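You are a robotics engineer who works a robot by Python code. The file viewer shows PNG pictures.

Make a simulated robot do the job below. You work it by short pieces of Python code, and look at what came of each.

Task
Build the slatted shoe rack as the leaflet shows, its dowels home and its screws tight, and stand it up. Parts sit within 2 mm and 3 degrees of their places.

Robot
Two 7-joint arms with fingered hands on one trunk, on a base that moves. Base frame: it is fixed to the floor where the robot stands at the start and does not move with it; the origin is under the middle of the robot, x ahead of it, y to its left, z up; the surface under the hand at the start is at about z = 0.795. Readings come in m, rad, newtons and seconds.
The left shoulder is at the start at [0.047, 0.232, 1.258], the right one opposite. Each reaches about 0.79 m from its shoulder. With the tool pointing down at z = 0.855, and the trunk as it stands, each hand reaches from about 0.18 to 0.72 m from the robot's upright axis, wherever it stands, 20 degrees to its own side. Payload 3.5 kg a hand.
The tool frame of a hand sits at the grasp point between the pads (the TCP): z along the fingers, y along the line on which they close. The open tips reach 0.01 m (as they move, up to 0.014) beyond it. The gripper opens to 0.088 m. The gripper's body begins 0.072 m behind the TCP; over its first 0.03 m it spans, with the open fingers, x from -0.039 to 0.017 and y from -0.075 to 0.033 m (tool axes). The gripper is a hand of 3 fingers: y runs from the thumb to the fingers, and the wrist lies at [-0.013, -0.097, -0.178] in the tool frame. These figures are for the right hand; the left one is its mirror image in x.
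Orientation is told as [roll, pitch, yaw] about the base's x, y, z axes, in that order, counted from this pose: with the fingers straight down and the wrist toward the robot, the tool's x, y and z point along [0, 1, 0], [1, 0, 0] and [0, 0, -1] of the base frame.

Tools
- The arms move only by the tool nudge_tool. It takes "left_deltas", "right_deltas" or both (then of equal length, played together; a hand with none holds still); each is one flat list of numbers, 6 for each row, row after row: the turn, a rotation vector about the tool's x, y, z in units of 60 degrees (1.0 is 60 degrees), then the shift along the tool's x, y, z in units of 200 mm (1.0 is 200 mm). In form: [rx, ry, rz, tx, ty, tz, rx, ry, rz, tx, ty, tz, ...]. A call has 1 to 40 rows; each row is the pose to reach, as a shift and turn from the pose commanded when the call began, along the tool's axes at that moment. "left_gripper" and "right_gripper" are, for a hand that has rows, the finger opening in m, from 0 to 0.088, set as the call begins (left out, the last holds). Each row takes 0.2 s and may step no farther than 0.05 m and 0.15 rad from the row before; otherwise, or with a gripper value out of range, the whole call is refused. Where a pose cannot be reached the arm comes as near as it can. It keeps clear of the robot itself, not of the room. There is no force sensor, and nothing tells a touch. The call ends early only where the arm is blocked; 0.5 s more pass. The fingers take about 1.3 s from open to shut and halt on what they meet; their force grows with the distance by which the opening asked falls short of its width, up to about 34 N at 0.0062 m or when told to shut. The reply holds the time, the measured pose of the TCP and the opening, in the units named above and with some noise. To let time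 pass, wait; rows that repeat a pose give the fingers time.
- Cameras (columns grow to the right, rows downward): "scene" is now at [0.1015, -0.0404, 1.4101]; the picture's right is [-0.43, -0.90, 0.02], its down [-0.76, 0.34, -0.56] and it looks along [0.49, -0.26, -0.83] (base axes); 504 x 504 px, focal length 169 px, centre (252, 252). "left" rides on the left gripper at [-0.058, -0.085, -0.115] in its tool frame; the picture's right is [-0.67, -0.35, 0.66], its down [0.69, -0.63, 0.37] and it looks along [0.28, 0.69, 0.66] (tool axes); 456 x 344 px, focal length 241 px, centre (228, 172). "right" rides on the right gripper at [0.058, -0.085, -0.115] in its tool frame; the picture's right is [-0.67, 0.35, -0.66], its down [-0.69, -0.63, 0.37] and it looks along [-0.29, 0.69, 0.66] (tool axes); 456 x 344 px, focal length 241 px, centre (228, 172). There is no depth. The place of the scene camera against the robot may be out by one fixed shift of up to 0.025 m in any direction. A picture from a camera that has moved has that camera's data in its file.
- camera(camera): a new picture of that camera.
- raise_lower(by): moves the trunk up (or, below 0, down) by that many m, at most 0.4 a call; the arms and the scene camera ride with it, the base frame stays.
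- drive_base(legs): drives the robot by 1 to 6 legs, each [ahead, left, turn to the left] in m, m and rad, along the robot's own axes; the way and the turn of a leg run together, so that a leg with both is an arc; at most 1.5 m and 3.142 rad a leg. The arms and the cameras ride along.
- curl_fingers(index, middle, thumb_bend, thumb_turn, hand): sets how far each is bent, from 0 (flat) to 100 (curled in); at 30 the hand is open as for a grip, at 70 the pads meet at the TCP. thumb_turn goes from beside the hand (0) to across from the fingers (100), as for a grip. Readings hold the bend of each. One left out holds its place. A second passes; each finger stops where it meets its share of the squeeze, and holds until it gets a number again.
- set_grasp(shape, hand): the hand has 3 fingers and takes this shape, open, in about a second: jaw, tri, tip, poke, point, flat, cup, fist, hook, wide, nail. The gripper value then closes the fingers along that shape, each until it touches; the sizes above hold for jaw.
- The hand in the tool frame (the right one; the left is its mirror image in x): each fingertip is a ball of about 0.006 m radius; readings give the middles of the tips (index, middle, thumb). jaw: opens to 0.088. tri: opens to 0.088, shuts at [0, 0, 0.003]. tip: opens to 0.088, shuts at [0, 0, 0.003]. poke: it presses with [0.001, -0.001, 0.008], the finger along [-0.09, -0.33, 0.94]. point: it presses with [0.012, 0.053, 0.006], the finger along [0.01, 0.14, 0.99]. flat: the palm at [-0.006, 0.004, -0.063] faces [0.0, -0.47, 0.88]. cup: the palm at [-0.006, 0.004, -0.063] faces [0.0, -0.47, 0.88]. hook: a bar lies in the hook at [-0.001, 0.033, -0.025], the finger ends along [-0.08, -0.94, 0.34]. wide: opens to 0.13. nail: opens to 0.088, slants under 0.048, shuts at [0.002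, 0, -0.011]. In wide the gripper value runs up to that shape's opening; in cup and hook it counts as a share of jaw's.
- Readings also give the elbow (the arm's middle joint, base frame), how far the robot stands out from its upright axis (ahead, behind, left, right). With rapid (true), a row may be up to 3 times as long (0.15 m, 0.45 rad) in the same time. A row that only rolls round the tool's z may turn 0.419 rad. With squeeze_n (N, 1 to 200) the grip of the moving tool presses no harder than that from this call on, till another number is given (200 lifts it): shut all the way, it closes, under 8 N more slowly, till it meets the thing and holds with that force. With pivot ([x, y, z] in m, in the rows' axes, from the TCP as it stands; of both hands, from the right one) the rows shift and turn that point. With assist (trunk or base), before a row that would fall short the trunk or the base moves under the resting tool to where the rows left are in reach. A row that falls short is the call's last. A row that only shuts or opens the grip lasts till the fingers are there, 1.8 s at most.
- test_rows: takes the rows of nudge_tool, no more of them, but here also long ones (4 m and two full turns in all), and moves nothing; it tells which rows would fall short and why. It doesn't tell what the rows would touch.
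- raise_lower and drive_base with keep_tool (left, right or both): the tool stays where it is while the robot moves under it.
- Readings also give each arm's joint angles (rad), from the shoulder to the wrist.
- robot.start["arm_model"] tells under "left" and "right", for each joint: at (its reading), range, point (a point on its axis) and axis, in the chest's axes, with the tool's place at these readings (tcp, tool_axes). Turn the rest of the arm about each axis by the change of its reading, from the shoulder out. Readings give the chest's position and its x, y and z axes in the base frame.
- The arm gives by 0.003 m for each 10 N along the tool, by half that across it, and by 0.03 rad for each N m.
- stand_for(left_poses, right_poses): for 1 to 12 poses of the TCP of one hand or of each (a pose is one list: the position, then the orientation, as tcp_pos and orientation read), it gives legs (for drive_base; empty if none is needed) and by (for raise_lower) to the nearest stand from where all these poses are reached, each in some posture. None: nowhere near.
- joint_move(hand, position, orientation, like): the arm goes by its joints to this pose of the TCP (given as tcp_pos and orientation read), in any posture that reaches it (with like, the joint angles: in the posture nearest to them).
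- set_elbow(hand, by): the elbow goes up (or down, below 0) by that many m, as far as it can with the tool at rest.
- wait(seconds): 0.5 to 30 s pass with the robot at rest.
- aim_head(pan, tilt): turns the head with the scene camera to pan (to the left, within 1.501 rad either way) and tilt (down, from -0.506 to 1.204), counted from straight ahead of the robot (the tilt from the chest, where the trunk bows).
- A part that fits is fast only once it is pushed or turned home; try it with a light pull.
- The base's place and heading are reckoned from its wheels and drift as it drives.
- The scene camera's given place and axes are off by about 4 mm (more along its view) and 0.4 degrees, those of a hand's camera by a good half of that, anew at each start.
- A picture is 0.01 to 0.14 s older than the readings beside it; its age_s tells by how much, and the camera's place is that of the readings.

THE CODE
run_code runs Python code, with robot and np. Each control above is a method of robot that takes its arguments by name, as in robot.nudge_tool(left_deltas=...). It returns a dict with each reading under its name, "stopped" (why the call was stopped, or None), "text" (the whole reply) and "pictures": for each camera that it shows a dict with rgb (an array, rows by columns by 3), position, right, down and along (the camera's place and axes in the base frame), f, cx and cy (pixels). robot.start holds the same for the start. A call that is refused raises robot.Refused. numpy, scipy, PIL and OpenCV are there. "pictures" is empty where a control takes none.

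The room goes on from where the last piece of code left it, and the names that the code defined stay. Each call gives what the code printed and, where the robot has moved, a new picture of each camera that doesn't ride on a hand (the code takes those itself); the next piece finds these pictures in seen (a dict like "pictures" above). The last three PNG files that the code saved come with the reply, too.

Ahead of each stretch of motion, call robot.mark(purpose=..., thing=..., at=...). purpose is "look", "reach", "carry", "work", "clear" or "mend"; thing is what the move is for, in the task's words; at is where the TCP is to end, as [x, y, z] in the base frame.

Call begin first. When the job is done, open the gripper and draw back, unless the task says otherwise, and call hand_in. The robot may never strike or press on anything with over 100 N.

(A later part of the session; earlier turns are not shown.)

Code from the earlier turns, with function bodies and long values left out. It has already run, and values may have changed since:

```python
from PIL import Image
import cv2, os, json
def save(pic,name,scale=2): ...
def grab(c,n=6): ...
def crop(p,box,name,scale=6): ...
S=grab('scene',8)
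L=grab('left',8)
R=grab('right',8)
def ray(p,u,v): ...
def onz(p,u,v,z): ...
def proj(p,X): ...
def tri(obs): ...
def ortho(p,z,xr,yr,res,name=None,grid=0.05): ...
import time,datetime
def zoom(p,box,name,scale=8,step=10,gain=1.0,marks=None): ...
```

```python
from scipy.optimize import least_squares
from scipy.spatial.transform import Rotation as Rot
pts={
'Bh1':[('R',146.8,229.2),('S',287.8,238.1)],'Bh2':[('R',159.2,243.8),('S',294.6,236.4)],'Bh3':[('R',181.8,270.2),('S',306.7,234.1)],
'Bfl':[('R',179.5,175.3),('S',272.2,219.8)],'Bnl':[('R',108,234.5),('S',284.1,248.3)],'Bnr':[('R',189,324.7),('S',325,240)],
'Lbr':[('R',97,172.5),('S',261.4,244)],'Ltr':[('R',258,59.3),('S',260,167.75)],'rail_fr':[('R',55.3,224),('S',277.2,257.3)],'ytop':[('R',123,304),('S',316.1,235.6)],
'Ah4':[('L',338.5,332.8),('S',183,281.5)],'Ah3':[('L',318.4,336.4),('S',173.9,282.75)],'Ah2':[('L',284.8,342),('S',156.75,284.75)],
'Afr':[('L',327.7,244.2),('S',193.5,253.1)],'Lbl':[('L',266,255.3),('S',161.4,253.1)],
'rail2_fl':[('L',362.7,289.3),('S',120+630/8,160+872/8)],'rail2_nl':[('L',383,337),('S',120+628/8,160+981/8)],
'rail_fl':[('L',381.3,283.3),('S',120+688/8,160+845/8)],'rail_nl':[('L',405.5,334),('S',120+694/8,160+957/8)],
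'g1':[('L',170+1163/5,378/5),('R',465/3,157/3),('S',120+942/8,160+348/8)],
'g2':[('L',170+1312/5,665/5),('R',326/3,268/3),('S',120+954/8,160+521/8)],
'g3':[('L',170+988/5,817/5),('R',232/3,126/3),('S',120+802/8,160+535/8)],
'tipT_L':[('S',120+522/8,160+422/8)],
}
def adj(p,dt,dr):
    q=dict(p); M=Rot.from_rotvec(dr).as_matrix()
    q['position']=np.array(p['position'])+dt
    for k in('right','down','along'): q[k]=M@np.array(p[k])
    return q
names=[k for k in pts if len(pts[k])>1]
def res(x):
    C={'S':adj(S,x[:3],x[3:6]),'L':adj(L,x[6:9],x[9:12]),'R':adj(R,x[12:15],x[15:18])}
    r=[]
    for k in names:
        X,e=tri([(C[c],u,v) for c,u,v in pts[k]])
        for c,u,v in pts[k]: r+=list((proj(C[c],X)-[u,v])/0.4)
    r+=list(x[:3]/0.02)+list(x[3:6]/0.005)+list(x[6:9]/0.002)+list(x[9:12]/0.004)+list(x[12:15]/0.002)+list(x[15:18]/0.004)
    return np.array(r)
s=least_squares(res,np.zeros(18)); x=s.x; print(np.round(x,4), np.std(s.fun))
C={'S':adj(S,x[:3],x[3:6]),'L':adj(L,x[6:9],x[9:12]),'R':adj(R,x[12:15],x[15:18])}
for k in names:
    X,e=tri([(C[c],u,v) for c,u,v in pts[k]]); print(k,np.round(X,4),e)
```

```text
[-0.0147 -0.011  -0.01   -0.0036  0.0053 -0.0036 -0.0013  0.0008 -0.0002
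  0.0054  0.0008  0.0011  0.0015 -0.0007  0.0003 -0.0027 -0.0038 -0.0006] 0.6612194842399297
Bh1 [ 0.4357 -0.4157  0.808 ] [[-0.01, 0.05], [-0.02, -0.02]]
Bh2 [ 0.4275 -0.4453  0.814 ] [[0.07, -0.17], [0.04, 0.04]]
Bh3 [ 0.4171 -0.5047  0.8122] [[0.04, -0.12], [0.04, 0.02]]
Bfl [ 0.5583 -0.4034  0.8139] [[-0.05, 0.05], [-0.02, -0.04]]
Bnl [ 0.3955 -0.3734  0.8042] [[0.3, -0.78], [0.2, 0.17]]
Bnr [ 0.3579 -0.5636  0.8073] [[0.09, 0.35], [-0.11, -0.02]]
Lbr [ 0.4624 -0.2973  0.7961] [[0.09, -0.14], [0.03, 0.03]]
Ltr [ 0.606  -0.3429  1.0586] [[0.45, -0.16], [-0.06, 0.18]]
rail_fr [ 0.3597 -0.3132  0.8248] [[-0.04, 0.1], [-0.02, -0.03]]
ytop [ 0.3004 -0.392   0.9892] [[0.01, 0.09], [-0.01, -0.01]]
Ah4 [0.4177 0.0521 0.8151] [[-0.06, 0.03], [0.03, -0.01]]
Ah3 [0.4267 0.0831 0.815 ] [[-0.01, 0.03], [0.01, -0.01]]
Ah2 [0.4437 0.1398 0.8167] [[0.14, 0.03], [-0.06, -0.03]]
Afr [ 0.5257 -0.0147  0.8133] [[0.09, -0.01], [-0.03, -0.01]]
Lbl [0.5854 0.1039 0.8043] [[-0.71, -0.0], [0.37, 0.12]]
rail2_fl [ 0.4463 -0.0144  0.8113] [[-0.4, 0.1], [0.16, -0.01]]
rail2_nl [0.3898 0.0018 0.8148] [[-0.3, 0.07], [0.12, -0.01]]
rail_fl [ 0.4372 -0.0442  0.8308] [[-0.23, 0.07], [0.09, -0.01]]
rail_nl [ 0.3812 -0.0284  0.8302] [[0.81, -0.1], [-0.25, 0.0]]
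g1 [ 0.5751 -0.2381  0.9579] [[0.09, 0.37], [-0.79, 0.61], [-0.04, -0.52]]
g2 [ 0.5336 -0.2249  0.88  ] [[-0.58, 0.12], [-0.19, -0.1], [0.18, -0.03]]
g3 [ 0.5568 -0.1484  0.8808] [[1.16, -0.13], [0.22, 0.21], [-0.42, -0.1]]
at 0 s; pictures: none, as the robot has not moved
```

```python
SC_DT=x[:3].copy(); SC_DR=x[3:6].copy()
Sc=C['S']
R0=np.array([[0,1,0],[1,0,0],[0,0,-1.]]).T
def o2R(o): return Rot.from_euler('xyz',o).as_matrix()@R0
def R2o(Rm): return Rot.from_matrix(Rm@R0.T).as_euler('xyz')
def rv(v): return Rot.from_rotvec(v).as_matrix()
def Rz(a): return rv([0,0,a])
d2r=np.pi/180
# table frame
a=np.array([0.5854,0.1039]);b=np.array([0.4624,-0.2973]); print('leaflet dir',np.degrees(np.arctan2((a-b)[0],(a-b)[1])))
zt=0.795
e1=onz(Sc,120+50/8,160+1192/8,zt); e2=onz(Sc,240+1160/9,180+865/9,zt); e3=onz(Sc,240+745/9,180+172/9,zt); e4=onz(Sc,120+215/8,160+425/8,zt)
print(e1,e2,e3,e4,np.degrees(np.arctan2((e1-e2)[0],(e1-e2)[1])))
TH=-17*d2r; RT=Rz(TH)
def T(w,u,z=0.): return RT@np.array([w,u,z])
def toT(p): return np.asarray(p)@RT
for n,e in zip('1234',(e1,e2,e3,e4)): print(n,toT(e).round(3))
for n,(u,v) in dict(Anl=(134.9,300.6),Anr=(192.1,292.9),Afr=(193.5,253.1),Afl=(144.25,258.4),h1=(147.5,285.9),h2=(156.75,284.75),h3=(173.9,282.75),h4=(183,281.5),Bfl=(272.2,219.8),Bfr=(308.1,213.3),Bnl=(284.1,248.3),Bnr=(325,240)).items(): print(n,toT(onz(Sc,u,v,0.811)).round(4))
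zoom(R,(180,130,270,230),'a.png',12,10,1.2)
zoom(Sc,(255,192,315,220),'b.png',20,5,1.2)
```

```text
leaflet dir 17.04450565158295
[0.40871646 0.25382306 0.795     ] [ 0.14302016 -0.61876899  0.795     ] [ 0.59695513 -0.74920724  0.795     ] [0.8652052  0.13253149 0.795     ] 16.93501275925555
1 [0.317 0.362 0.795]
2 [ 0.318 -0.55   0.795]
3 [ 0.79  -0.542  0.795]
4 [0.789 0.38  0.795]
Anl [0.3364 0.3303 0.811 ]
Anr [0.3374 0.1385 0.811 ]
Afr [0.5086 0.1402 0.811 ]
Afl [0.5082 0.3319 0.811 ]
h1 [0.3861 0.298  0.811 ]
h2 [0.3861 0.266  0.811 ]
h3 [0.3857 0.2058 0.811 ]
h4 [0.3863 0.1734 0.811 ]
Bfl [ 0.6543 -0.2236  0.811 ]
Bfr [ 0.6765 -0.4125  0.811 ]
Bnl [ 0.4839 -0.2384  0.811 ]
Bnr [ 0.5043 -0.4322  0.811 ]
at 0 s; pictures: a.png, b.png
```

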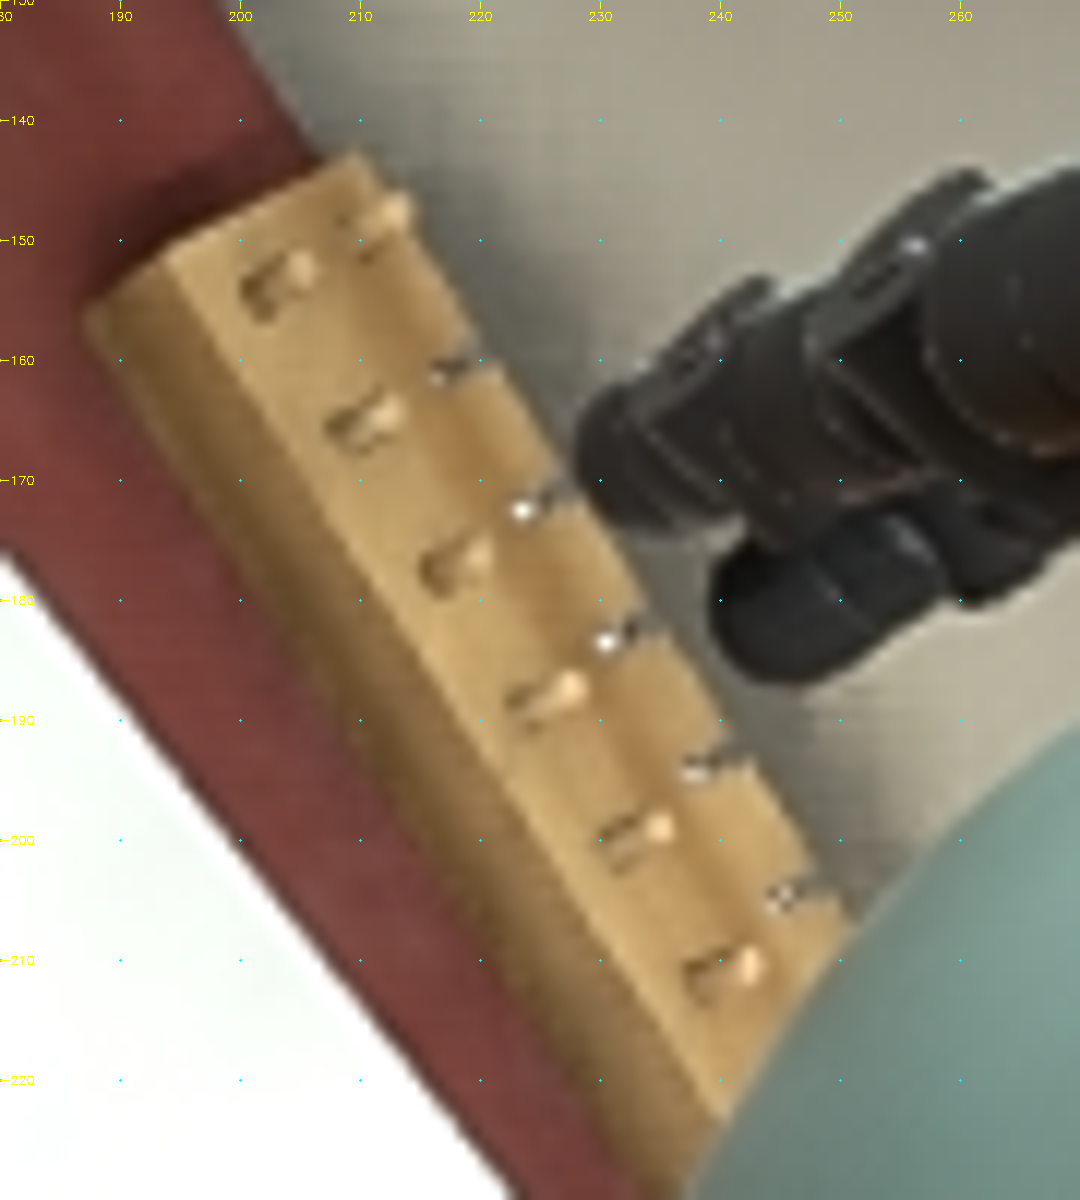

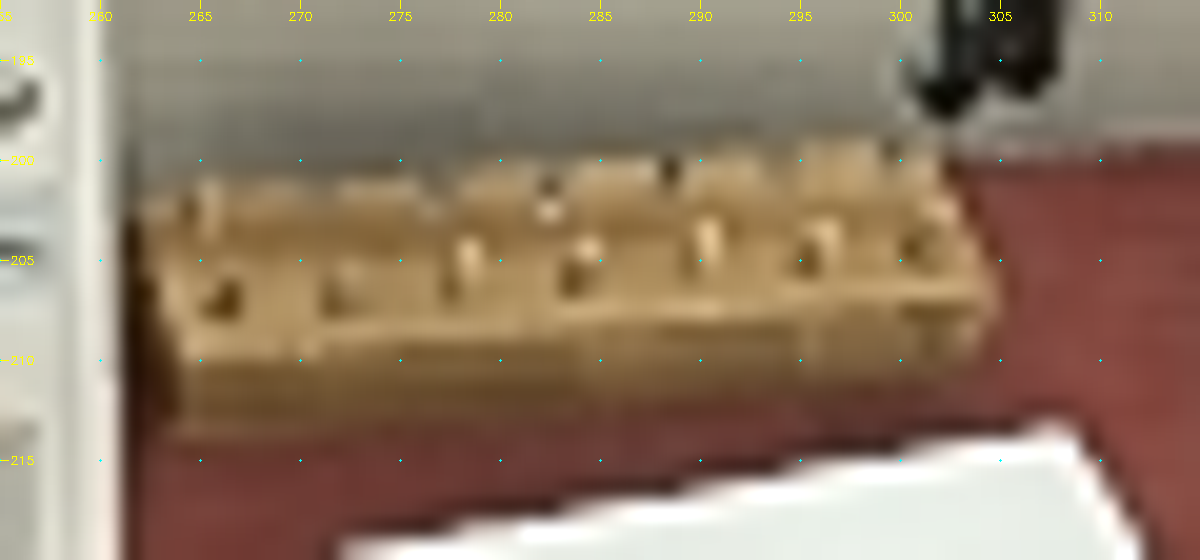

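```python
Rc=C['R']
def vert_height(p,base,u,v):
    o,d=ray(p,u,v); t=((base-o)[:2]@d[:2])/(d[:2]@d[:2]); return o+t*d
bb=onz(Rc,187,156,0.795); tp=vert_height(Rc,bb,194,150.3); print(toT(bb),toT(tp))
zb=tp[2]
for (u,v),(u2,v2) in [((201.8,154.6),(205,152.3)),((209,165.8),(212.2,164)),((216.5,177.6),(219.7,176)),((224,189),(227.3,187.2)),((231.5,200.4),(235,199)),((238.7,211.6),(242.3,210.2)),((210,149.5),(213,147.5))]:
    b0=onz(Rc,u,v,zb); print(toT(b0).round(4), toT(vert_height(Rc,b0,u2,v2)).round(4))
print('tool block', [toT(onz(Sc,240+u/9,180+v/9,0.795)).round(3) for u,v in [(448,845),(840,795),(398,715)]])
b0=onz(Sc,240+448/9,180+845/9,0.795); tt=vert_height(Sc,b0,240+470/9,180+775/9); print(toT(tt))
for u,v in [(470,775),(910,718),(428,632),(571,686),(762,666)]: print(toT(onz(Sc,240+u/9,180+v/9,tt[2])).round(4))
b0=onz(Sc,240+762/9,180+666/9,tt[2]); print('orange top',toT(vert_height(Sc,b0,240+940/9,180+412/9)))
print('slat', [toT(onz(Sc,240+u/9,180+v/9,0.831)).round(3) for u,v in [(1015,715),(1117,700),(1045,667),(728,197)]], toT(onz(Rc,824/3,825/3,0.831)),toT(onz(Rc,851/3,826/3,0.831)))
print('rail', [toT(onz(Sc,u,v,0.827)).round(4) for u,v in [(120+688/8,160+845/8),(120+694/8,160+957/8),(277.2,257.3),(240+370/9,180+815/9)]])
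def pose(w,u,z,yaw=0,pitch=0,roll=0):
    return list(T(w,u,z))+list(R2o(RT@o2R([roll*d2r,pitch*d2r,yaw*d2r])))
for ps in ([pose(0.73,-0.22,0.845,0)],[pose(0.76,-0.41,0.845,-10)],[pose(0.386,0.298,0.83,50)],[pose(0.76,-0.41,0.845,-10),pose(0.76,-0.22,0.845,0),pose(0.386,0.298,0.83,50),pose(0.386,0.298,1.13,50)]):
    r=robot.stand_for(right_poses=ps); print(r['text'])
```

```text
[ 0.714354   -0.19416157  0.795     ] [ 0.71426757 -0.19339353  0.82314231]
[ 0.7271 -0.2095  0.8231] [ 0.7271 -0.2094  0.8349]
[ 0.7271 -0.2384  0.8231] [ 0.7271 -0.2388  0.8341]
[ 0.7268 -0.269   0.8231] [ 0.7267 -0.2694  0.8339]
[ 0.7271 -0.2991  0.8231] [ 0.7272 -0.2988  0.8344]
[ 0.7275 -0.3296  0.8231] [ 0.7274 -0.3298  0.8344]
[ 0.7274 -0.3594  0.8231] [ 0.7275 -0.3593  0.8347]
[ 0.7586 -0.2087  0.8231] [ 0.7586 -0.2089  0.834 ]
tool block [array([ 0.37 , -0.235,  0.795]), array([ 0.371, -0.421,  0.795]), array([ 0.439, -0.23 ,  0.795])]
[ 0.37283467 -0.23192718  0.85525042]
[ 0.3728 -0.2319  0.8553]
[ 0.3746 -0.4266  0.8553]
[ 0.4442 -0.2335  0.8553]
[ 0.4091 -0.2872  0.8553]
[ 0.4081 -0.3734  0.8553]
orange top [ 0.40867482 -0.37290722  1.01589196]
slat [array([ 0.382, -0.492,  0.831]), array([ 0.383, -0.543,  0.831]), array([ 0.404, -0.519,  0.831]), array([ 0.729, -0.493,  0.831])] [ 0.70632408 -0.51542783  0.831     ] [ 0.72974399 -0.53722905  0.831     ]
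rail [array([0.4333, 0.0866, 0.827 ]), array([0.3743, 0.084 , 0.827 ]), array([ 0.4342, -0.1938,  0.827 ]), array([ 0.374 , -0.1949,  0.827 ])]
legs: []
by: -0.2
legs: [[0.15, 0.0, 0.0]]
by: -0.1
legs: [[0.075, 0.075, 0.0]]
by: 0.0
legs: [[0.15, 0.0, 0.0]]
by: -0.1
at 0 s; pictures: scene
```

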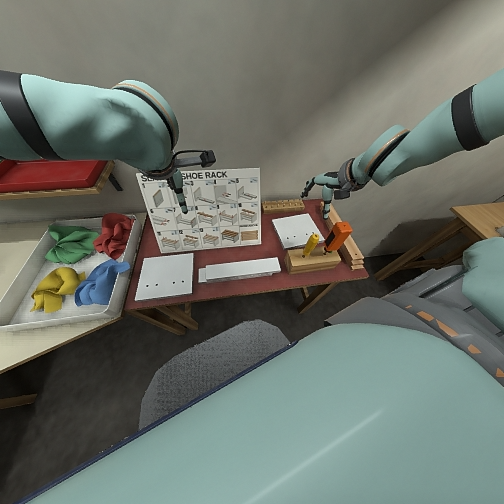

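```python
AM=robot.start['arm_model']
class Arm:
    def __init__(s,h):
        m=AM[h]; s.q0=np.array(m['at']); s.lim=np.array(m['range']); s.p=np.array(m['point']); s.a=np.array(m['axis']); s.a/=np.linalg.norm(s.a,axis=1)[:,None]
        s.tcp=np.array(m['tcp']); s.R=Rot.from_matrix(np.array(m['tool_axes']).T).as_matrix()
        s.K=[np.array([[0,-a[2],a[1]],[a[2],0,-a[0]],[-a[1],a[0],0]]) for a in s.a]
    def fk(s,q,ch=None):
        Rm=np.eye(3);t=np.zeros(3)
        if ch is not None: t=ch[0].copy();Rm=ch[1].copy()
        P=[];A=[]
        for i in range(7):
            P.append(Rm@s.p[i]+t);A.append(Rm@s.a[i])
            d=q[i]-s.q0[i];K=s.K[i];E=np.eye(3)+np.sin(d)*K+(1-np.cos(d))*K@K
            t=t+Rm@(s.p[i]-E@s.p[i]);Rm=Rm@E
        return Rm@s.tcp+t,Rm@s.R,np.array(P),np.array(A)
    def ik(s,p,Rm,ch,q,it=60,null=0.0):
        q=np.array(q,float);mid=s.lim.mean(1);half=(s.lim[:,1]-s.lim[:,0])/2
        for k in range(it):
            x,Rr,P,A=s.fk(q,ch); e=np.r_[p-x,0.3*Rot.from_matrix(Rm@Rr.T).as_rotvec()]
            if np.linalg.norm(e)<2e-4 and (null==0 or k>8): break
            J=np.r_[np.cross(A,x-P).T,0.3*A.T]
            Ji=J.T@np.linalg.inv(J@J.T+1e-4*np.eye(6)); dq=Ji@e
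            if null and k<8: dq+=(np.eye(7)-Ji@J)@(-null*((q-mid)/half)**3)
            n=np.abs(dq).max(); 
            if n>0.3: dq*=0.3/n
            q=np.clip(q+dq,s.lim[:,0]+0.02,s.lim[:,1]-0.02)
        return q,np.linalg.norm(e)
ARM={h:Arm(h) for h in('left','right')}
def chest(r): return (np.array(r['chest position']),np.array(r['chest axes']).T)
st=robot.start; ch0=chest(st)
for h in ARM:
    x_,R_,P_,A_=ARM[h].fk(st[h+'_joint angles'],ch0); print(h,x_.round(4),st[h+'_tcp_pos'],R2o(R_).round(3)); print(P_.round(3))
def chest_at(w,u,head,dz,ch=ch0):
    Rb=RT@Rz(head*d2r); return (T(w,u,0)+Rb@(ch[0]+[0,0,dz]),Rb@ch[1])
def PT(w,u,z,yaw=0,pitch=0,roll=0): return T(w,u,z),RT@o2R([roll*d2r,pitch*d2r,yaw*d2r])
def slerp(Ra,Rb,t): return Ra@rv(t*Rot.from_matrix(Ra.T@Rb).as_rotvec())
def track(h,poses,ch,q,n=10,verbose=True):
    A=ARM[h]; pa,Ra,_,_=A.fk(q,ch)
    for pb,Rb in poses:
        worst=0
        for t in np.linspace(0,1,n+1)[1:]:
            q,e=A.ik(pa+(pb-pa)*t,slerp(Ra,Rb,t),ch,q,null=0.15); worst=max(worst,e)
        _,_,P_,_=A.fk(q,ch)
        if verbose: print(' ',toT(pb).round(3),'err %.3f/%.3f'%(e,worst),'q',q.round(2),'marg %.2f'%np.min(np.minimum(q-A.lim[:,0],A.lim[:,1]-q)),'elb',toT(P_[3]).round(2),'wr',toT(P_[5]).round(2))
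        pa,Ra=pb,Rb
    return q
for stand in [(0.10,0,0,-0.1),(0.12,-0.03,10,-0.1),(0.08,0,17,-0.15)]:
    print(stand); ch=chest_at(*stand)
    track('right',[PT(0.727,-0.21,0.835,0),PT(0.727,-0.39,0.835,0),PT(0.758,-0.39,0.835,0),PT(0.45,-0.1,0.95,30),PT(0.386,0.174,0.835,50),PT(0.386,0.298,0.835,60),PT(0.386,0.298,1.11,60)],ch,st['right_joint angles'])
```

```text
left [ 0.4628 -0.0458  1.1291] [0.4656, -0.0479, 1.1267] [-0.001 -0.001  0.001]
[[ 0.027  0.173  1.234]
 [ 0.047  0.233  1.258]
 [ 0.131  0.245  1.29 ]
 [ 0.332  0.247  1.36 ]
 [ 0.361  0.157  1.349]
 [ 0.366 -0.033  1.307]
 [ 0.399 -0.033  1.263]]
right [ 0.348  -0.3821  1.0792] [0.3508, -0.3844, 1.077] [ 0.001 -0.    -0.   ]
[[ 0.027 -0.173  1.234]
 [ 0.028 -0.24   1.234]
 [ 0.031 -0.291  1.308]
 [ 0.065 -0.419  1.475]
 [ 0.138 -0.424  1.412]
 [ 0.251 -0.395  1.257]
 [ 0.284 -0.395  1.213]]
(0.1, 0, 0, -0.1)
  [ 0.727 -0.21   0.835] err 0.297/0.297 q [-1.13  2.55  0.82  1.41  1.16 -0.4   1.72] marg 0.02 elb [ 0.31 -0.43  1.27] wr [ 0.57 -0.39  1.15]
  [ 0.727 -0.39   0.835] err 0.255/0.287 q [-1.13  2.55  0.64  1.12  2.84 -0.18 -0.23] marg 0.02 elb [ 0.31 -0.43  1.26] wr [ 0.58 -0.48  1.17]
  [ 0.758 -0.39   0.835] err 0.303/0.303 q [-1.13  2.55  0.71  1.02  2.84 -0.24 -0.22] marg 0.02 elb [ 0.31 -0.43  1.26] wr [ 0.58 -0.49  1.2 ]
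  [ 0.45 -0.1   0.95] err 0.166/0.242 q [-0.44  2.55  0.43  2.47  2.84  0.49 -0.55] marg 0.02 elb [ 0.24 -0.41  1.36] wr [ 0.37 -0.24  1.16]
  [0.386 0.174 0.835] err 0.572/0.572 q [-1.13  2.55  1.42  2.49  2.84  1.81 -1.79] marg 0.02 elb [ 0.31 -0.42  1.28] wr [ 0.33 -0.15  1.18]
  [0.386 0.298 0.835] err 0.710/0.710 q [-1.13  2.55  1.49  2.49  2.84  2.02 -1.8 ] marg 0.02 elb [ 0.31 -0.42  1.28] wr [ 0.33 -0.15  1.19]
  [0.386 0.298 1.11 ] err 0.696/0.733 q [-1.1   2.55  2.42  2.4   2.84  2.84 -2.86] marg 0.02 elb [ 0.29 -0.42  1.31] wr [ 0.21 -0.15  1.38]
(0.12, -0.03, 10, -0.1)
  [ 0.727 -0.21   0.835] err 0.194/0.194 q [-1.13  2.55  0.74  1.56  1.05 -0.5   1.96] marg 0.02 elb [ 0.4  -0.42  1.26] wr [ 0.62 -0.32  1.11]
  [ 0.727 -0.39   0.835] err 0.124/0.182 q [-1.13  2.55  0.41  1.36  1.09 -0.01  1.57] marg 0.02 elb [ 0.4  -0.42  1.26] wr [ 0.63 -0.43  1.09]
  [ 0.758 -0.39   0.835] err 0.173/0.173 q [-1.13  2.55  0.38  1.22  0.57  0.1   2.1 ] marg 0.02 elb [ 0.4  -0.43  1.26] wr [ 0.64 -0.46  1.11]
  [ 0.45 -0.1   0.95] err 0.035/0.109 q [-1.13  2.55  1.19  2.49  1.17 -1.15  2.03] marg 0.02 elb [ 0.4  -0.41  1.27] wr [ 0.39 -0.16  1.13]
  [0.386 0.174 0.835] err 0.491/0.491 q [-1.13  2.55  1.26  2.49  0.99 -1.64  2.76] marg 0.02 elb [ 0.4  -0.41  1.28] wr [ 0.39 -0.15  1.15]
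  [0.386 0.298 0.835] err 0.625/0.625 q [-1.13  2.55  1.35  2.4   1.04 -1.67  2.72] marg 0.02 elb [ 0.4  -0.41  1.28] wr [ 0.41 -0.14  1.17]
  [0.386 0.298 1.11 ] err 0.436/0.595 q [-0.7   2.55  1.57  1.93  1.82 -0.93  1.61] marg 0.02 elb [ 0.35 -0.39  1.35] wr [ 0.42 -0.12  1.4 ]
(0.08, 0, 17, -0.15)
  [ 0.727 -0.21   0.835] err 0.084/0.084 q [-1.13  2.55  0.66  1.46  1.45 -0.45  1.48] marg 0.02 elb [ 0.41 -0.35  1.21] wr [ 0.63 -0.26  1.06]
  [ 0.727 -0.39   0.835] err 0.069/0.072 q [-1.13  2.49  0.37  1.25  2.84 -0.21 -0.17] marg 0.02 elb [ 0.4  -0.37  1.21] wr [ 0.64 -0.39  1.05]
  [ 0.758 -0.39   0.835] err 0.139/0.139 q [-1.13  2.52  0.48  1.1   2.84 -0.31 -0.16] marg 0.02 elb [ 0.4  -0.36  1.21] wr [ 0.67 -0.37  1.1 ]
  [ 0.45 -0.1   0.95] err 0.146/0.146 q [-0.05  2.55 -0.02  2.49  2.84  0.26 -0.21] marg 0.02 elb [ 0.27 -0.37  1.33] wr [ 0.41 -0.21  1.13]
  [0.386 0.174 0.835] err 0.478/0.478 q [-1.13  2.55  1.55  2.49  2.84  1.79 -1.88] marg 0.02 elb [ 0.4  -0.34  1.23] wr [ 0.34 -0.07  1.15]
  [0.386 0.298 0.835] err 0.590/0.590 q [-1.13  2.55  1.63  2.43  2.84  1.86 -2.01] marg 0.02 elb [ 0.4  -0.34  1.24] wr [ 0.35 -0.06  1.18]
  [0.386 0.298 1.11 ] err 0.604/0.626 q [-1.13  2.55  2.55  2.24  2.84  2.84 -2.98] marg 0.02 elb [ 0.39 -0.35  1.25] wr [ 0.25 -0.13  1.37]
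at 0 s; pictures: none, as the robot has not moved
```

```python
rng=np.random.default_rng(0)
def marg(h,q): A=ARM[h]; return np.min(np.minimum(q-A.lim[:,0],A.lim[:,1]-q))
def sols(h,pR,ch,n=40,show=6):
    A=ARM[h]; out=[]
    for i in range(n):
        q,e=A.ik(pR[0],pR[1],ch,rng.uniform(A.lim[:,0],A.lim[:,1]),it=50)
        if e<5e-4:
            for k in range(3): q,e=A.ik(pR[0],pR[1],ch,q,null=0.3)
            if e<5e-4 and not any(np.abs(q-o).max()<0.5 for o in out): out.append(q)
    out.sort(key=lambda q:-marg(h,q))
    for q in out[:show]:
        _,_,P_,_=A.fk(q,ch); print('   q',q.round(2),'marg %.2f'%marg(h,q),'elb',toT(P_[3]).round(2),'wr',toT(P_[5]).round(2))
    return out
ch=chest_at(0.12,0.0,10,-0.1)
for pr in [PT(0.727,-0.21,0.835,0),PT(0.758,-0.39,0.835,0),PT(0.45,-0.1,0.95,30),PT(0.386,0.298,0.835,60),PT(0.386,0.298,1.11,60)]:
    print(toT(pr[0])); sols('right',pr,ch)
```

```text
[ 0.727 -0.21   0.835]
   q [ 0.6   0.77 -0.39  1.61  0.97 -1.55  1.13] marg 0.90 elb [ 0.39 -0.38  0.96] wr [ 0.63 -0.22  1.01]
   q [ 1.02  1.14 -1.18  1.63  1.1  -1.13  1.45] marg 0.88 elb [ 0.43 -0.42  1.09] wr [ 0.63 -0.22  1.01]
   q [ 0.54  0.26  0.15  1.61  0.66 -1.77  0.71] marg 0.66 elb [ 0.37 -0.27  0.89] wr [ 0.63 -0.22  1.01]
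   q [ 1.37  1.17 -1.7   1.64 -2.52  0.89 -1.99] marg 0.35 elb [ 0.45 -0.4   1.15] wr [ 0.63 -0.22  1.01]
   q [ 0.87 -0.29  0.94  1.63  2.24  1.63  2.14] marg 0.11 elb [ 0.38 -0.1   0.93] wr [ 0.63 -0.22  1.01]
[ 0.758 -0.39   0.835]
   q [ 0.88  1.31 -1.08  1.27  1.45 -0.76  0.7 ] marg 1.24 elb [ 0.39 -0.46  1.1 ] wr [ 0.66 -0.4   1.01]
   q [ 0.52  0.76  0.09  1.25  1.05 -1.41  0.44] marg 1.17 elb [ 0.38 -0.4   0.96] wr [ 0.66 -0.4   1.01]
   q [ 0.71  0.32  0.75  1.27  0.6  -1.65  0.05] marg 0.73 elb [ 0.41 -0.28  0.93] wr [ 0.66 -0.4   1.01]
   q [1.27 0.12 1.73 1.28 2.13 1.44 1.62] marg 0.52 elb [ 0.48 -0.18  1.03] wr [ 0.66 -0.4   1.01]
   q [ 1.11  0.11  1.47  1.28  0.03 -1.55 -0.5 ] marg 0.51 elb [ 0.47 -0.19  0.99] wr [ 0.66 -0.4   1.01]
   q [ 1.2   1.35 -1.61  1.28 -1.86  0.54 -2.69] marg 0.31 elb [ 0.41 -0.45  1.15] wr [ 0.66 -0.4   1.01]
[ 0.45 -0.1   0.95]
[0.386 0.298 0.835]
   q [ 1.21 -0.12 -1.31  1.47  0.98 -1.47  1.38] marg 0.29 elb [ 0.43 -0.07  1.01] wr [0.35 0.21 1.01]
   q [ 1.97 -0.13 -1.89  1.47 -2.37  0.79 -1.72] marg 0.27 elb [ 0.42 -0.01  1.19] wr [0.35 0.21 1.01]
[0.386 0.298 1.11 ]
   q [ 2.35  0.22 -1.48  1.51 -1.74  1.08 -2.39] marg 0.61 elb [ 0.4  -0.07  1.34] wr [0.35 0.21 1.29]
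   q [ 2.04  0.13 -1.14  1.5   1.8  -1.52  1.47] marg 0.54 elb [ 0.44 -0.06  1.26] wr [0.35 0.21 1.29]
at 0 s; pictures: none, as the robot has not moved
```

```python
r=robot.camera(camera='right'); print(r.keys()); print(r['text'][:600])
rs=[robot.camera(camera='right') for i in range(8)]
if 'right_tcp_pos' in rs[0]:
    print(np.std([r['right_tcp_pos'] for r in rs],0),np.std([r['right_orientation'] for r in rs],0),[r['clock'] for r in rs])
print(np.std([r['pictures']['right']['position'] for r in rs],0),np.std([r['pictures']['right']['along'] for r in rs],0))
for stand in [(0.07,0.03,17,-0.1),(0.09,0.02,12,-0.1),(0.07,0.0,17,-0.1)]:
    print(stand); ch=chest_at(*stand)
    q=np.array([1.02,1.14,-1.18,1.63,1.1,-1.13,1.45]); q,e=ARM['right'].ik(*PT(0.727,-0.21,0.9,0),ch,q)
    track('right',[PT(0.727,-0.21,0.835,0),PT(0.727,-0.39,0.835,0),PT(0.62,-0.23,0.92,10),PT(0.47,-0.08,0.90,40),PT(0.386,0.298,0.835,65),PT(0.485,0.197,0.835,70),PT(0.36,0.197,1.11,70)],ch,q)
print('tray',[toT(tri([(Sc,a,b),(C['L'],c,d)])[0]).round(3) for a,b,c,d in [(120+80/8,160+860/8,677/3,945/3)]])
zoom(Sc,(90,200,170,330),'a.png',8,10)
```

```text
dict_keys(['stopped', 'text', 'taken', 'pictures'])
taken
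[0.00000000e+00 5.55111512e-17 0.00000000e+00] [0.00000000e+00 5.55111512e-17 0.00000000e+00]
(0.07, 0.03, 17, -0.1)
  [ 0.727 -0.21   0.835] err 0.000/0.000 q [ 0.75  1.19 -0.83  1.5   1.15 -1.11  1.2 ] marg 1.02 elb [ 0.4  -0.38  1.06] wr [ 0.63 -0.22  1.01]
  [ 0.727 -0.39   0.835] err 0.000/0.000 q [ 0.49  1.33 -0.55  1.2   1.49 -0.87  0.5 ] marg 1.16 elb [ 0.35 -0.43  1.07] wr [ 0.63 -0.4   1.01]
  [ 0.62 -0.23  0.92] err 0.000/0.000 q [ 0.41  1.59 -0.49  2.02  1.36 -1.11  1.17] marg 0.50 elb [ 0.32 -0.45  1.14] wr [ 0.53 -0.26  1.1 ]
  [ 0.47 -0.08  0.9 ] err 0.006/0.006 q [ 0.49  1.38 -0.62  2.49  1.21 -1.32  1.25] marg 0.02 elb [ 0.35 -0.43  1.08] wr [ 0.41 -0.15  1.08]
  [0.386 0.298 0.835] err 0.000/0.001 q [ 1.14  0.15 -1.22  1.63  1.01 -1.44  1.24] marg 0.55 elb [ 0.42 -0.07  1.  ] wr [0.36 0.2  1.01]
  [0.485 0.197 0.835] err 0.000/0.000 q [ 1.06  0.53 -1.13  1.75  1.18 -1.22  0.81] marg 0.76 elb [ 0.45 -0.19  1.01] wr [0.46 0.1  1.01]
  [0.36  0.197 1.11 ] err 0.000/0.000 q [ 1.87  0.7  -1.12  2.09  1.88 -1.46  1.4 ] marg 0.43 elb [ 0.47 -0.15  1.26] wr [0.34 0.1  1.29]
(0.09, 0.02, 12, -0.1)
  [ 0.727 -0.21   0.835] err 0.000/0.000 q [ 0.82  1.08 -0.85  1.51  1.12 -1.19  1.23] marg 1.00 elb [ 0.4  -0.39  1.05] wr [ 0.63 -0.22  1.01]
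  [ 0.727 -0.39   0.835] err 0.000/0.000 q [ 0.59  1.25 -0.61  1.26  1.41 -0.93  0.59] marg 1.22 elb [ 0.35 -0.44  1.06] wr [ 0.63 -0.4   1.01]
  [ 0.62 -0.23  0.92] err 0.000/0.000 q [ 0.6   1.47 -0.61  2.05  1.34 -1.24  1.22] marg 0.47 elb [ 0.33 -0.47  1.12] wr [ 0.53 -0.26  1.1 ]
  [ 0.47 -0.08  0.9 ] err 0.006/0.006 q [ 0.67  1.25 -0.79  2.49  1.21 -1.42  1.31] marg 0.02 elb [ 0.36 -0.44  1.07] wr [ 0.41 -0.15  1.08]
  [0.386 0.298 0.835] err 0.000/0.000 q [ 1.2   0.03 -1.28  1.55  1.02 -1.39  1.23] marg 0.43 elb [ 0.42 -0.07  1.01] wr [0.36 0.2  1.01]
  [0.485 0.197 0.835] err 0.000/0.000 q [ 1.12  0.41 -1.19  1.69  1.17 -1.21  0.82] marg 0.81 elb [ 0.46 -0.19  1.01] wr [0.46 0.1  1.01]
  [0.36  0.197 1.11 ] err 0.000/0.000 q [ 1.92  0.56 -1.12  2.02  1.87 -1.45  1.4 ] marg 0.49 elb [ 0.46 -0.16  1.27] wr [0.34 0.1  1.29]
(0.07, 0.0, 17, -0.1)
  [ 0.727 -0.21   0.835] err 0.000/0.000 q [ 0.79  1.13 -0.84  1.51  1.12 -1.18  1.27] marg 1.01 elb [ 0.41 -0.4   1.06] wr [ 0.63 -0.22  1.01]
  [ 0.727 -0.39   0.835] err 0.000/0.000 q [ 0.52  1.32 -0.59  1.28  1.41 -0.89  0.65] marg 1.24 elb [ 0.35 -0.45  1.07] wr [ 0.63 -0.4   1.01]
  [ 0.62 -0.23  0.92] err 0.000/0.000 q [ 0.53  1.52 -0.57  2.05  1.33 -1.22  1.28] marg 0.47 elb [ 0.34 -0.47  1.13] wr [ 0.53 -0.26  1.1 ]
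  [ 0.47 -0.08  0.9 ] err 0.000/0.000 q [ 0.64  1.28 -0.76  2.49  1.2  -1.43  1.36] marg 0.02 elb [ 0.37 -0.44  1.07] wr [ 0.4  -0.15  1.08]
  [0.386 0.298 0.835] err 0.000/0.000 q [ 1.2   0.07 -1.24  1.49  1.02 -1.37  1.21] marg 0.47 elb [ 0.42 -0.08  1.01] wr [0.36 0.2  1.01]
  [0.485 0.197 0.835] err 0.000/0.000 q [ 1.11  0.44 -1.15  1.65  1.17 -1.21  0.81] marg 0.84 elb [ 0.45 -0.19  1.01] wr [0.46 0.1  1.01]
  [0.36  0.197 1.11 ] err 0.000/0.000 q [ 1.88  0.6  -1.12  1.98  1.86 -1.48  1.39] marg 0.53 elb [ 0.46 -0.16  1.26] wr [0.34 0.1  1.29]
tray [array([0.436, 0.338, 0.87 ])]
at 0 s; pictures: a.png
```

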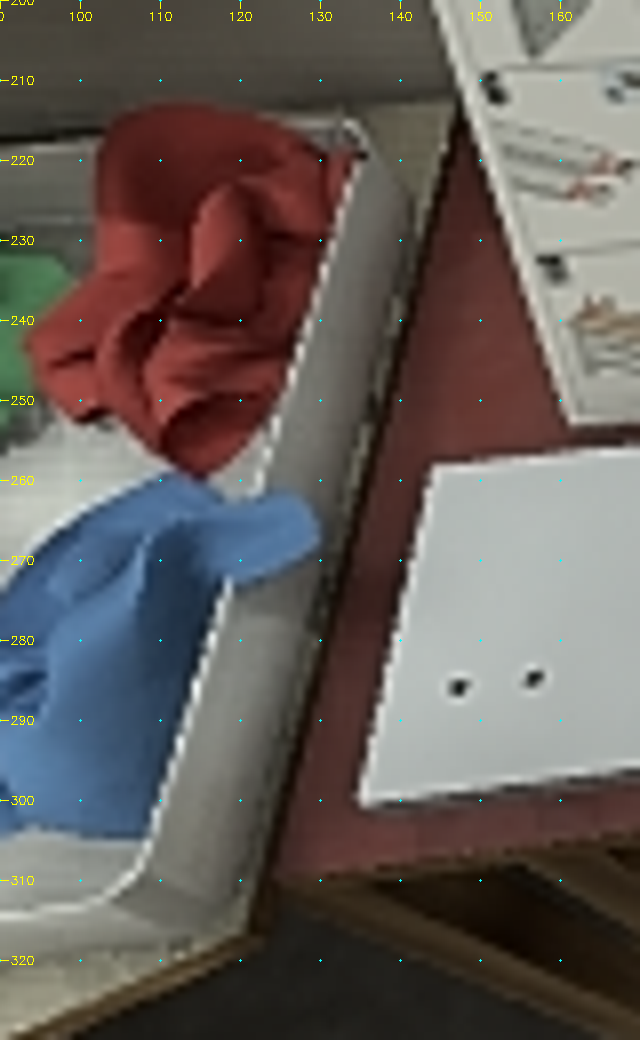

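```python
robot.mark(purpose='look',thing='side panel and the room in front of the table',at=list(st['right_tcp_pos']))
r=robot.aim_head(pan=0.1,tilt=0.95); print(r['text'])
S1=grab('scene',6); print({k:v for k,v in S1.items() if k!='rgb'})
S1c=adj(S1,SC_DT,SC_DR)
a=ortho(Sc,0.95,(0.0,0.45),(-0.35,0.35),0.0007); b=ortho(S1c,0.95,(0.0,0.45),(-0.35,0.35),0.0007)
Image.fromarray(np.vstack([a,b])).save('a.png')
save({'rgb':S1['rgb']},'b.png',2)
```

```text
clock: 1.4
left_tcp_pos: [0.4657, -0.0482, 1.1266]
left_orientation: [0.001, 0.003, 0.002]
left_grip_width: 0.0879
left_shape: jaw
left_bend: [30.0, 30.0, 30.0, 97.0]
left_fingertips: [[-0.0051, 0.0492, 0.0024], [0.0093, 0.0496, 0.0028], [0.0, -0.0494, 0.0011]]
left_joint angles: [1.934, 0.555, -1.504, 1.763, 1.74, -1.656, 2.183]
left_elbow: [0.3315, 0.2454, 1.3598]
right_tcp_pos: [0.351, -0.3845, 1.0774]
right_orientation: [0.002, 0.004, -0.001]
right_grip_width: 0.0875
right_shape: jaw
right_bend: [30.0, 30.0, 30.0, 97.0]
right_fingertips: [[0.0046, 0.0492, 0.0019], [-0.0085, 0.0495, 0.0035], [-0.0005, -0.0506, 0.0007]]
right_joint angles: [0.01, 2.552, -0.459, 2.375, 0.799, -0.169, 1.71]
right_elbow: [0.064, -0.4171, 1.477]
trunk travel left (down, up): [-0.31, 0.145]
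robot x, y, heading: [-0.0016, -0.0002, 0.009]
stands out: [0.529, 0.23, 0.313, 0.491]
chest position: [-0.0102, -0.0015, 1.2348]
chest axes: [[0.9982, 0.0001, -0.0593], [0.0, 1.0, 0.0014], [0.0593, -0.0014, 0.9982]]
head pan, tilt: [0.099, 0.951]
{'position': array([0.1077, 0.0067, 1.4077]), 'right': array([ 0.0983, -0.9951, -0.0072]), 'down': array([-0.8431, -0.0795, -0.5319]), 'along': array([ 0.5287,  0.0584, -0.8468]), 'f': 169.2, 'cx': 252.0, 'cy': 252.0, 'age_s': 0.091}
at 1 s; pictures: scene, a.png, b.png
```

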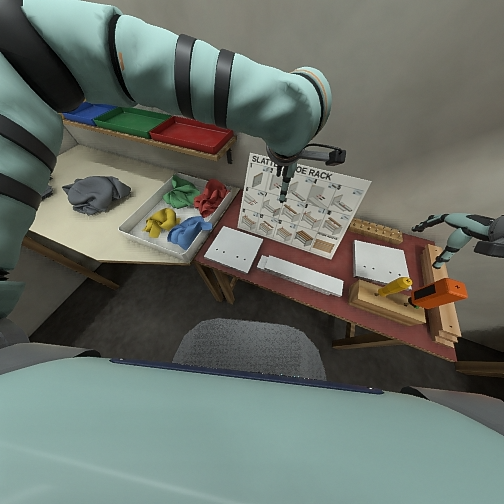

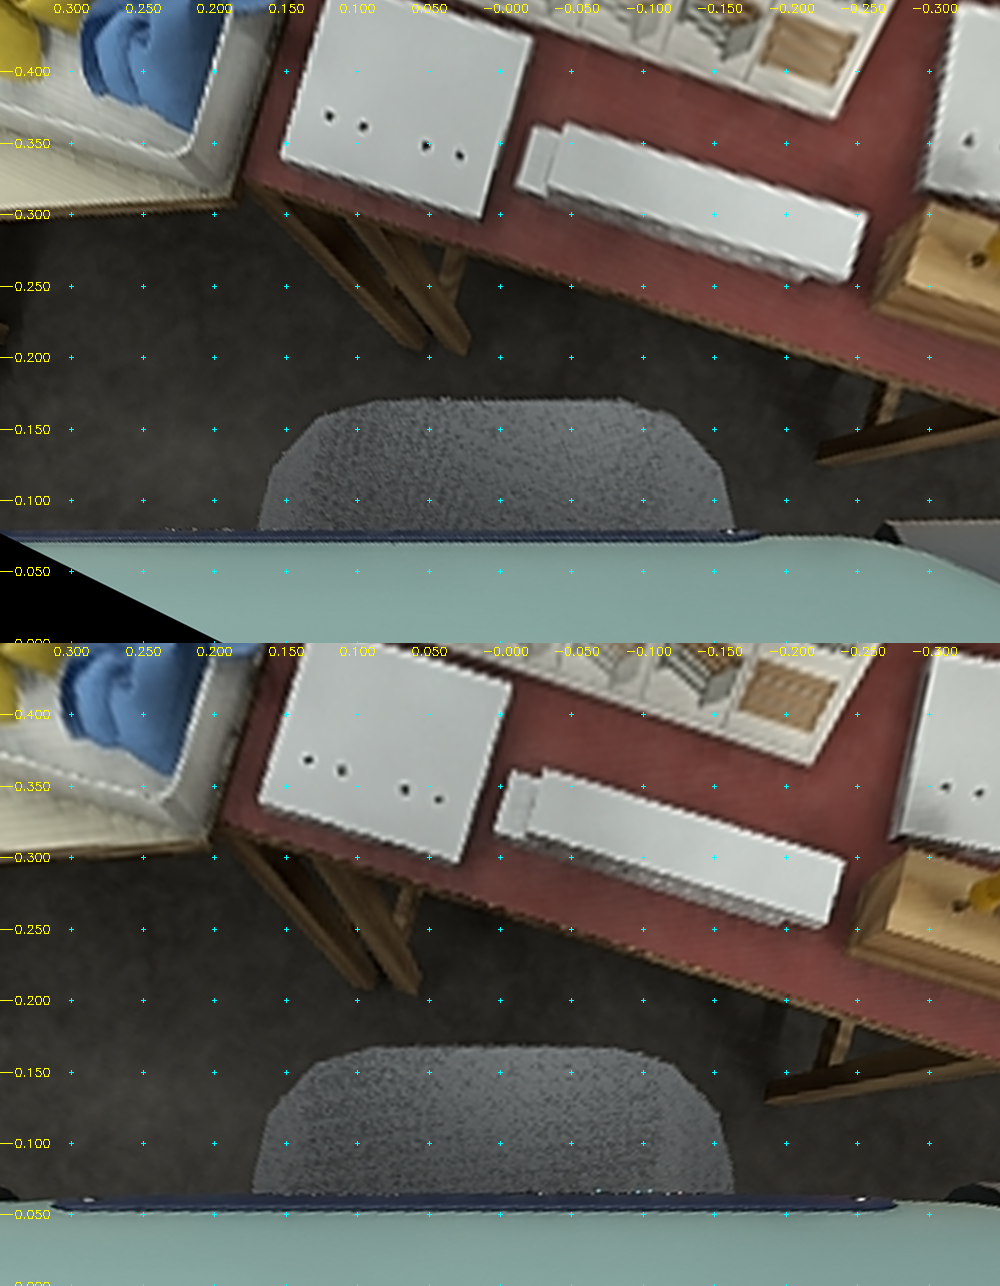

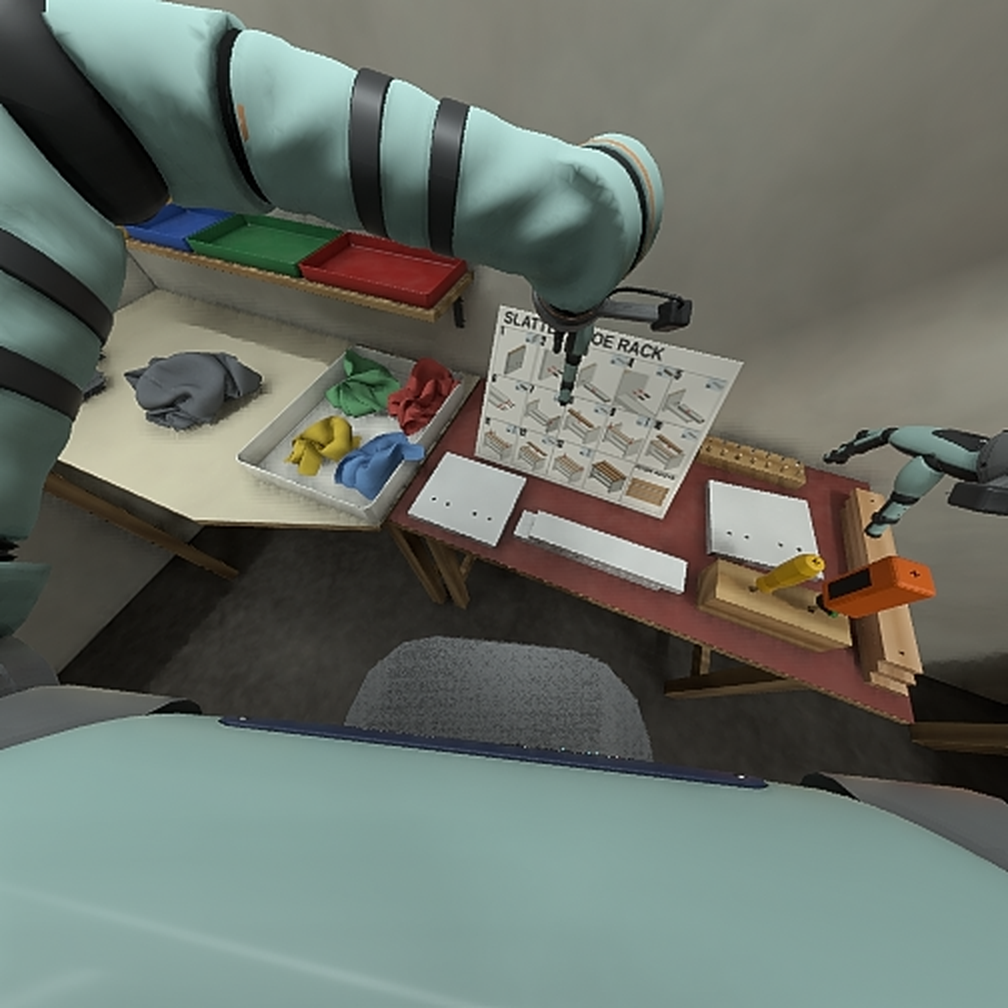

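```python
LIB=r'''
STATE={}
CMD={}
LOG=[]
def meas(r,h): return np.array(r[h+'_tcp_pos']),o2R(r[h+'_orientation'])
def rotv(Ra,Rb): return Rot.from_matrix(Ra.T@Rb).as_rotvec()
def upd(r):
    if 'clock' in r: STATE.clear(); STATE.update({k:v for k,v in r.items() if k!='pictures'}); LOG.append(dict(STATE))
    return r
def torows(poses,c):
    out=[]
    for p,Rm in poses: out+=list(rotv(c[1],Rm)/(np.pi/3))+list(c[1].T@(p-c[0])/0.2)
    return [float(v) for v in out]
def dense(way,blend=0.04,n=60):
    # way: list of (p,R); corners rounded by quadratic blends
    P=[np.asarray(w[0],float) for w in way];Rs=[w[1] for w in way];m=len(way)
    Ls=[max(np.linalg.norm(P[i+1]-P[i]),0.2*np.linalg.norm(rotv(Rs[i],Rs[i+1])),1e-6) for i in range(m-1)]
    bl=blend if hasattr(blend,'__len__') else [blend]*m
    def at(i,t): return P[i]+(P[i+1]-P[i])*t,slerp(Rs[i],Rs[i+1],t)
    out=[];t0=0
    for i in range(m-1):
        t1=1-min(0.5,bl[i]/Ls[i]) if i<m-2 else 1
        for t in np.linspace(t0,t1,n): out.append(at(i,t))
        if i<m-2:
            t0=min(0.5,bl[i]/Ls[i+1]); a=at(i,t1);b=at(i+1,t0)
            for t in np.linspace(0,1,n)[1:-1]:
                out.append(((1-t)**2*a[0]+2*t*(1-t)*P[i+1]+t*t*b[0],slerp(slerp(a[1],Rs[i+1],t),slerp(Rs[i+1],b[1],t),t)))
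    return out
def timed(D,v=0.2,w=0.6,N=None,ease=0.5):
    ds=[max(np.linalg.norm(b[0]-a[0])/v,np.linalg.norm(rotv(a[1],b[1]))/w) for a,b in zip(D[:-1],D[1:])]
    s=np.r_[0,np.cumsum(ds)]+np.arange(len(D))*1e-12; Tt=s[-1]
    ta=min(ease,Tt); tot=Tt+ta
    n=N or max(1,int(np.ceil(tot/0.2-0.25)))
    out=[]
    for t in np.linspace(0,tot,n+1)[1:]:
        if ta<1e-9: x=Tt
        elif t<ta: x=t*t/(2*ta)
        elif t<tot-ta: x=t-ta/2
        else: x=Tt-(tot-t)**2/(2*ta)
        f=np.interp(x,s,np.arange(len(D))); i=min(int(f),len(D)-2); f-=i
        out.append((D[i][0]+(D[i+1][0]-D[i][0])*f,slerp(D[i][1],D[i+1][1],f)))
    out[-1]=D[-1]
    return out
def plan(h,way,v=0.2,w=0.6,blend=0.04,N=None,ease=0.5,start=None):
    return timed(dense([start or CMD[h]]+list(way),blend),v,w,N,ease)
def show(h,r=None):
    r=r or STATE; p,Rm=meas(r,h); c=CMD[h]
    print(h,'t=%.1f'%r['clock'],'T',toT(p).round(4),'rpy',np.degrees(R2o(RT.T@Rm)).round(1),'dev mm',(toT(p-c[0])*1e3).round(1),'deg',np.degrees(RT.T@c[1]@rotv(c[1],Rm)).round(2),'grip',r[h+'_grip_width'],'elb',toT(r[h+'_elbow']).round(2),'q',np.round(r[h+'_joint angles'],2),'STOP:'+str(r['stopped']) if r['stopped'] else '')
class Stop(Exception): pass
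def play(left=None,right=None,lg=None,rg=None,quiet=False,**kw):
    Ps={h:list(p) for h,p in(('left',left),('right',right)) if p is not None}
    n=max(len(p) for p in Ps.values())
    for h in Ps: Ps[h]+= [Ps[h][-1]]*(n-len(Ps[h]))
    k=int(np.ceil(n/40)); cuts=np.linspace(0,n,k+1).astype(int)
    for a,b in zip(cuts[:-1],cuts[1:]):
        args=dict(kw)
        for h in Ps:
            args[h+'_deltas']=torows(Ps[h][a:b],CMD[h]); g={'left':lg,'right':rg}[h]
            if g is not None and a==0: args[h+'_gripper']=float(g)
        r=upd(robot.nudge_tool(**args))
        if r['stopped']:
            print(r['text'])
            for h in Ps: CMD[h]=meas(r,h)
            raise Stop(r['stopped'])
        for h in Ps: CMD[h]=Ps[h][b-1]
    if not quiet:
        for h in Ps: show(h)
    return r
def go(h,way,g=None,v=0.2,w=0.6,blend=0.04,N=None,ease=0.5,**kw):
    return play(**{h:plan(h,way,v,w,blend,N,ease),h[0]+'g':g},**kw)
def grip(h,g,**kw): return play(**{h:[CMD[h]],h[0]+'g':g},**kw)
def test(h,poses):
    r=robot.test_rows(**{h+'_deltas':torows(poses,CMD[h])}); print(r['text']); return r
def mark(purpose,thing,at): robot.mark(purpose=purpose,thing=thing,at=[float(a) for a in at])
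def shift(c,dw=0,du=0,dz=0): return (c[0]+T(dw,du,dz),c[1])
'''
open('lib1.py','w').write(LIB); exec(LIB)
upd(r)
for h in ARM:
    ms=[meas(z,h) for z in (st,r)]; CMD[h]=(np.mean([m[0] for m in ms],0),R0.copy()); show(h)
r=test('right',plan('right',[PT(0.55,-0.3,1.05,25),PT(0.62,-0.27,0.95,35)])); print({k:v for k,v in r.items() if k not in('text',)})
r=test('right',plan('right',[PT(0.55,-0.3,1.07,25),PT(0.47,-0.08,0.95,40),PT(0.386,0.17,0.85,60)]))
```

```text
left t=1.4 T [0.4594 0.0901 1.1266] rpy [ 0.1  0.2 17.1] dev mm [ 0.1 -0.1 -0.1] deg [0.   0.18 0.11] grip 0.0879 elb [0.25 0.33 1.36] q [ 1.93  0.56 -1.5   1.76  1.74 -1.66  2.18] 
right t=1.4 T [ 0.4481 -0.2651  1.0774] rpy [ 0.1  0.2 16.9] dev mm [ 0.1 -0.   0.2] deg [ 0.04  0.25 -0.06] grip 0.0875 elb [ 0.18 -0.38  1.48] q [ 0.01  2.55 -0.46  2.38  0.8  -0.17  1.71] 
every row is in reach
right fingertips at the last pose, as now bent (base frame): [[0.557, -0.418, 0.949], [0.563, -0.431, 0.948], [0.465, -0.453, 0.95]]
{'stopped': None, 'every row is in reach': '', 'right fingertips at the last pose, as now bent (base frame)': [[0.557, -0.418, 0.949], [0.563, -0.431, 0.948], [0.465, -0.453, 0.95]], 'pictures': {}}
every row is in reach
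right fingertips at the last pose, as now bent (base frame): [[0.45, 0.089, 0.849], [0.46, 0.079, 0.848], [0.381, 0.017, 0.85]]
at 1 s; pictures: scene
```

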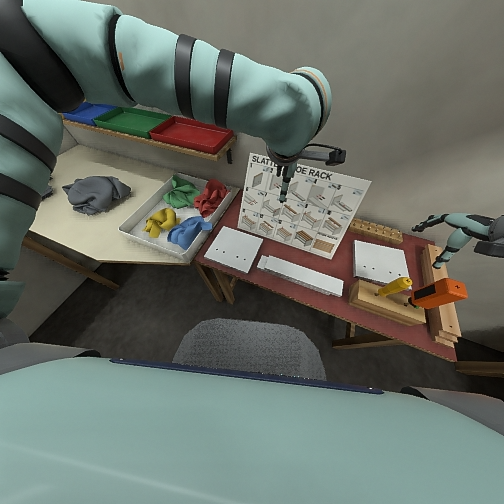

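```python
def resync(hs=('left','right'),r=None):
    r=r or STATE
    for h in hs: CMD[h]=meas(r,h)
def base():
    b=STATE['robot x, y, heading']; print('base T',toT([b[0],b[1],0])[:2].round(4),'head %.2f'%(np.degrees(b[2]-TH)),'chest',toT(STATE['chest position']).round(4),np.round(STATE['chest axes'][0],3),'out',STATE['stands out'],'trunk',STATE['trunk travel left (down, up)'])
mark('reach','first dowel',T(0.727,-0.21,0.835))
r=upd(robot.drive_base(legs=[[0.05,0,0]])); print(r['stopped']); resync(); base()
pr=plan('right',[PT(0.63,-0.28,1.06,35)]); pl=plan('left',[PT(0.44,0.36,1.10,-50)])
play(left=pl,right=pr,rg=0.024); base()
```

```text
None
base T [0.0466 0.0146] head 16.94 chest [0.0429 0.0122 1.2337] [ 0.998  0.    -0.064] out [0.534, 0.251, 0.313, 0.491] trunk [-0.309, 0.145]
left t=6.3 T [0.4358 0.3588 1.1004] rpy [  0.4  -0.2 -49.8] dev mm [-4.2 -1.2  0.4] deg [ 0.13 -0.42  0.19] grip 0.0879 elb [0.11 0.54 1.27] q [ 1.28  1.36 -1.08  1.83  2.28 -1.17 -0.17] 
right t=6.3 T [ 0.6233 -0.2791  1.0628] rpy [ 0.   0.1 35.1] dev mm [-6.7  0.9  2.8] deg [-0.03  0.05  0.11] grip 0.0219 elb [ 0.33 -0.34  1.42] q [-0.64  2.55 -0.06  1.66  0.36  0.45  1.63] 
base T [0.0462 0.0144] head 16.94 chest [0.037  0.0112 1.2329] [ 0.998  0.    -0.06 ] out [0.518, 0.251, 0.554, 0.543] trunk [-0.309, 0.145]
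at 6 s; pictures: scene
```

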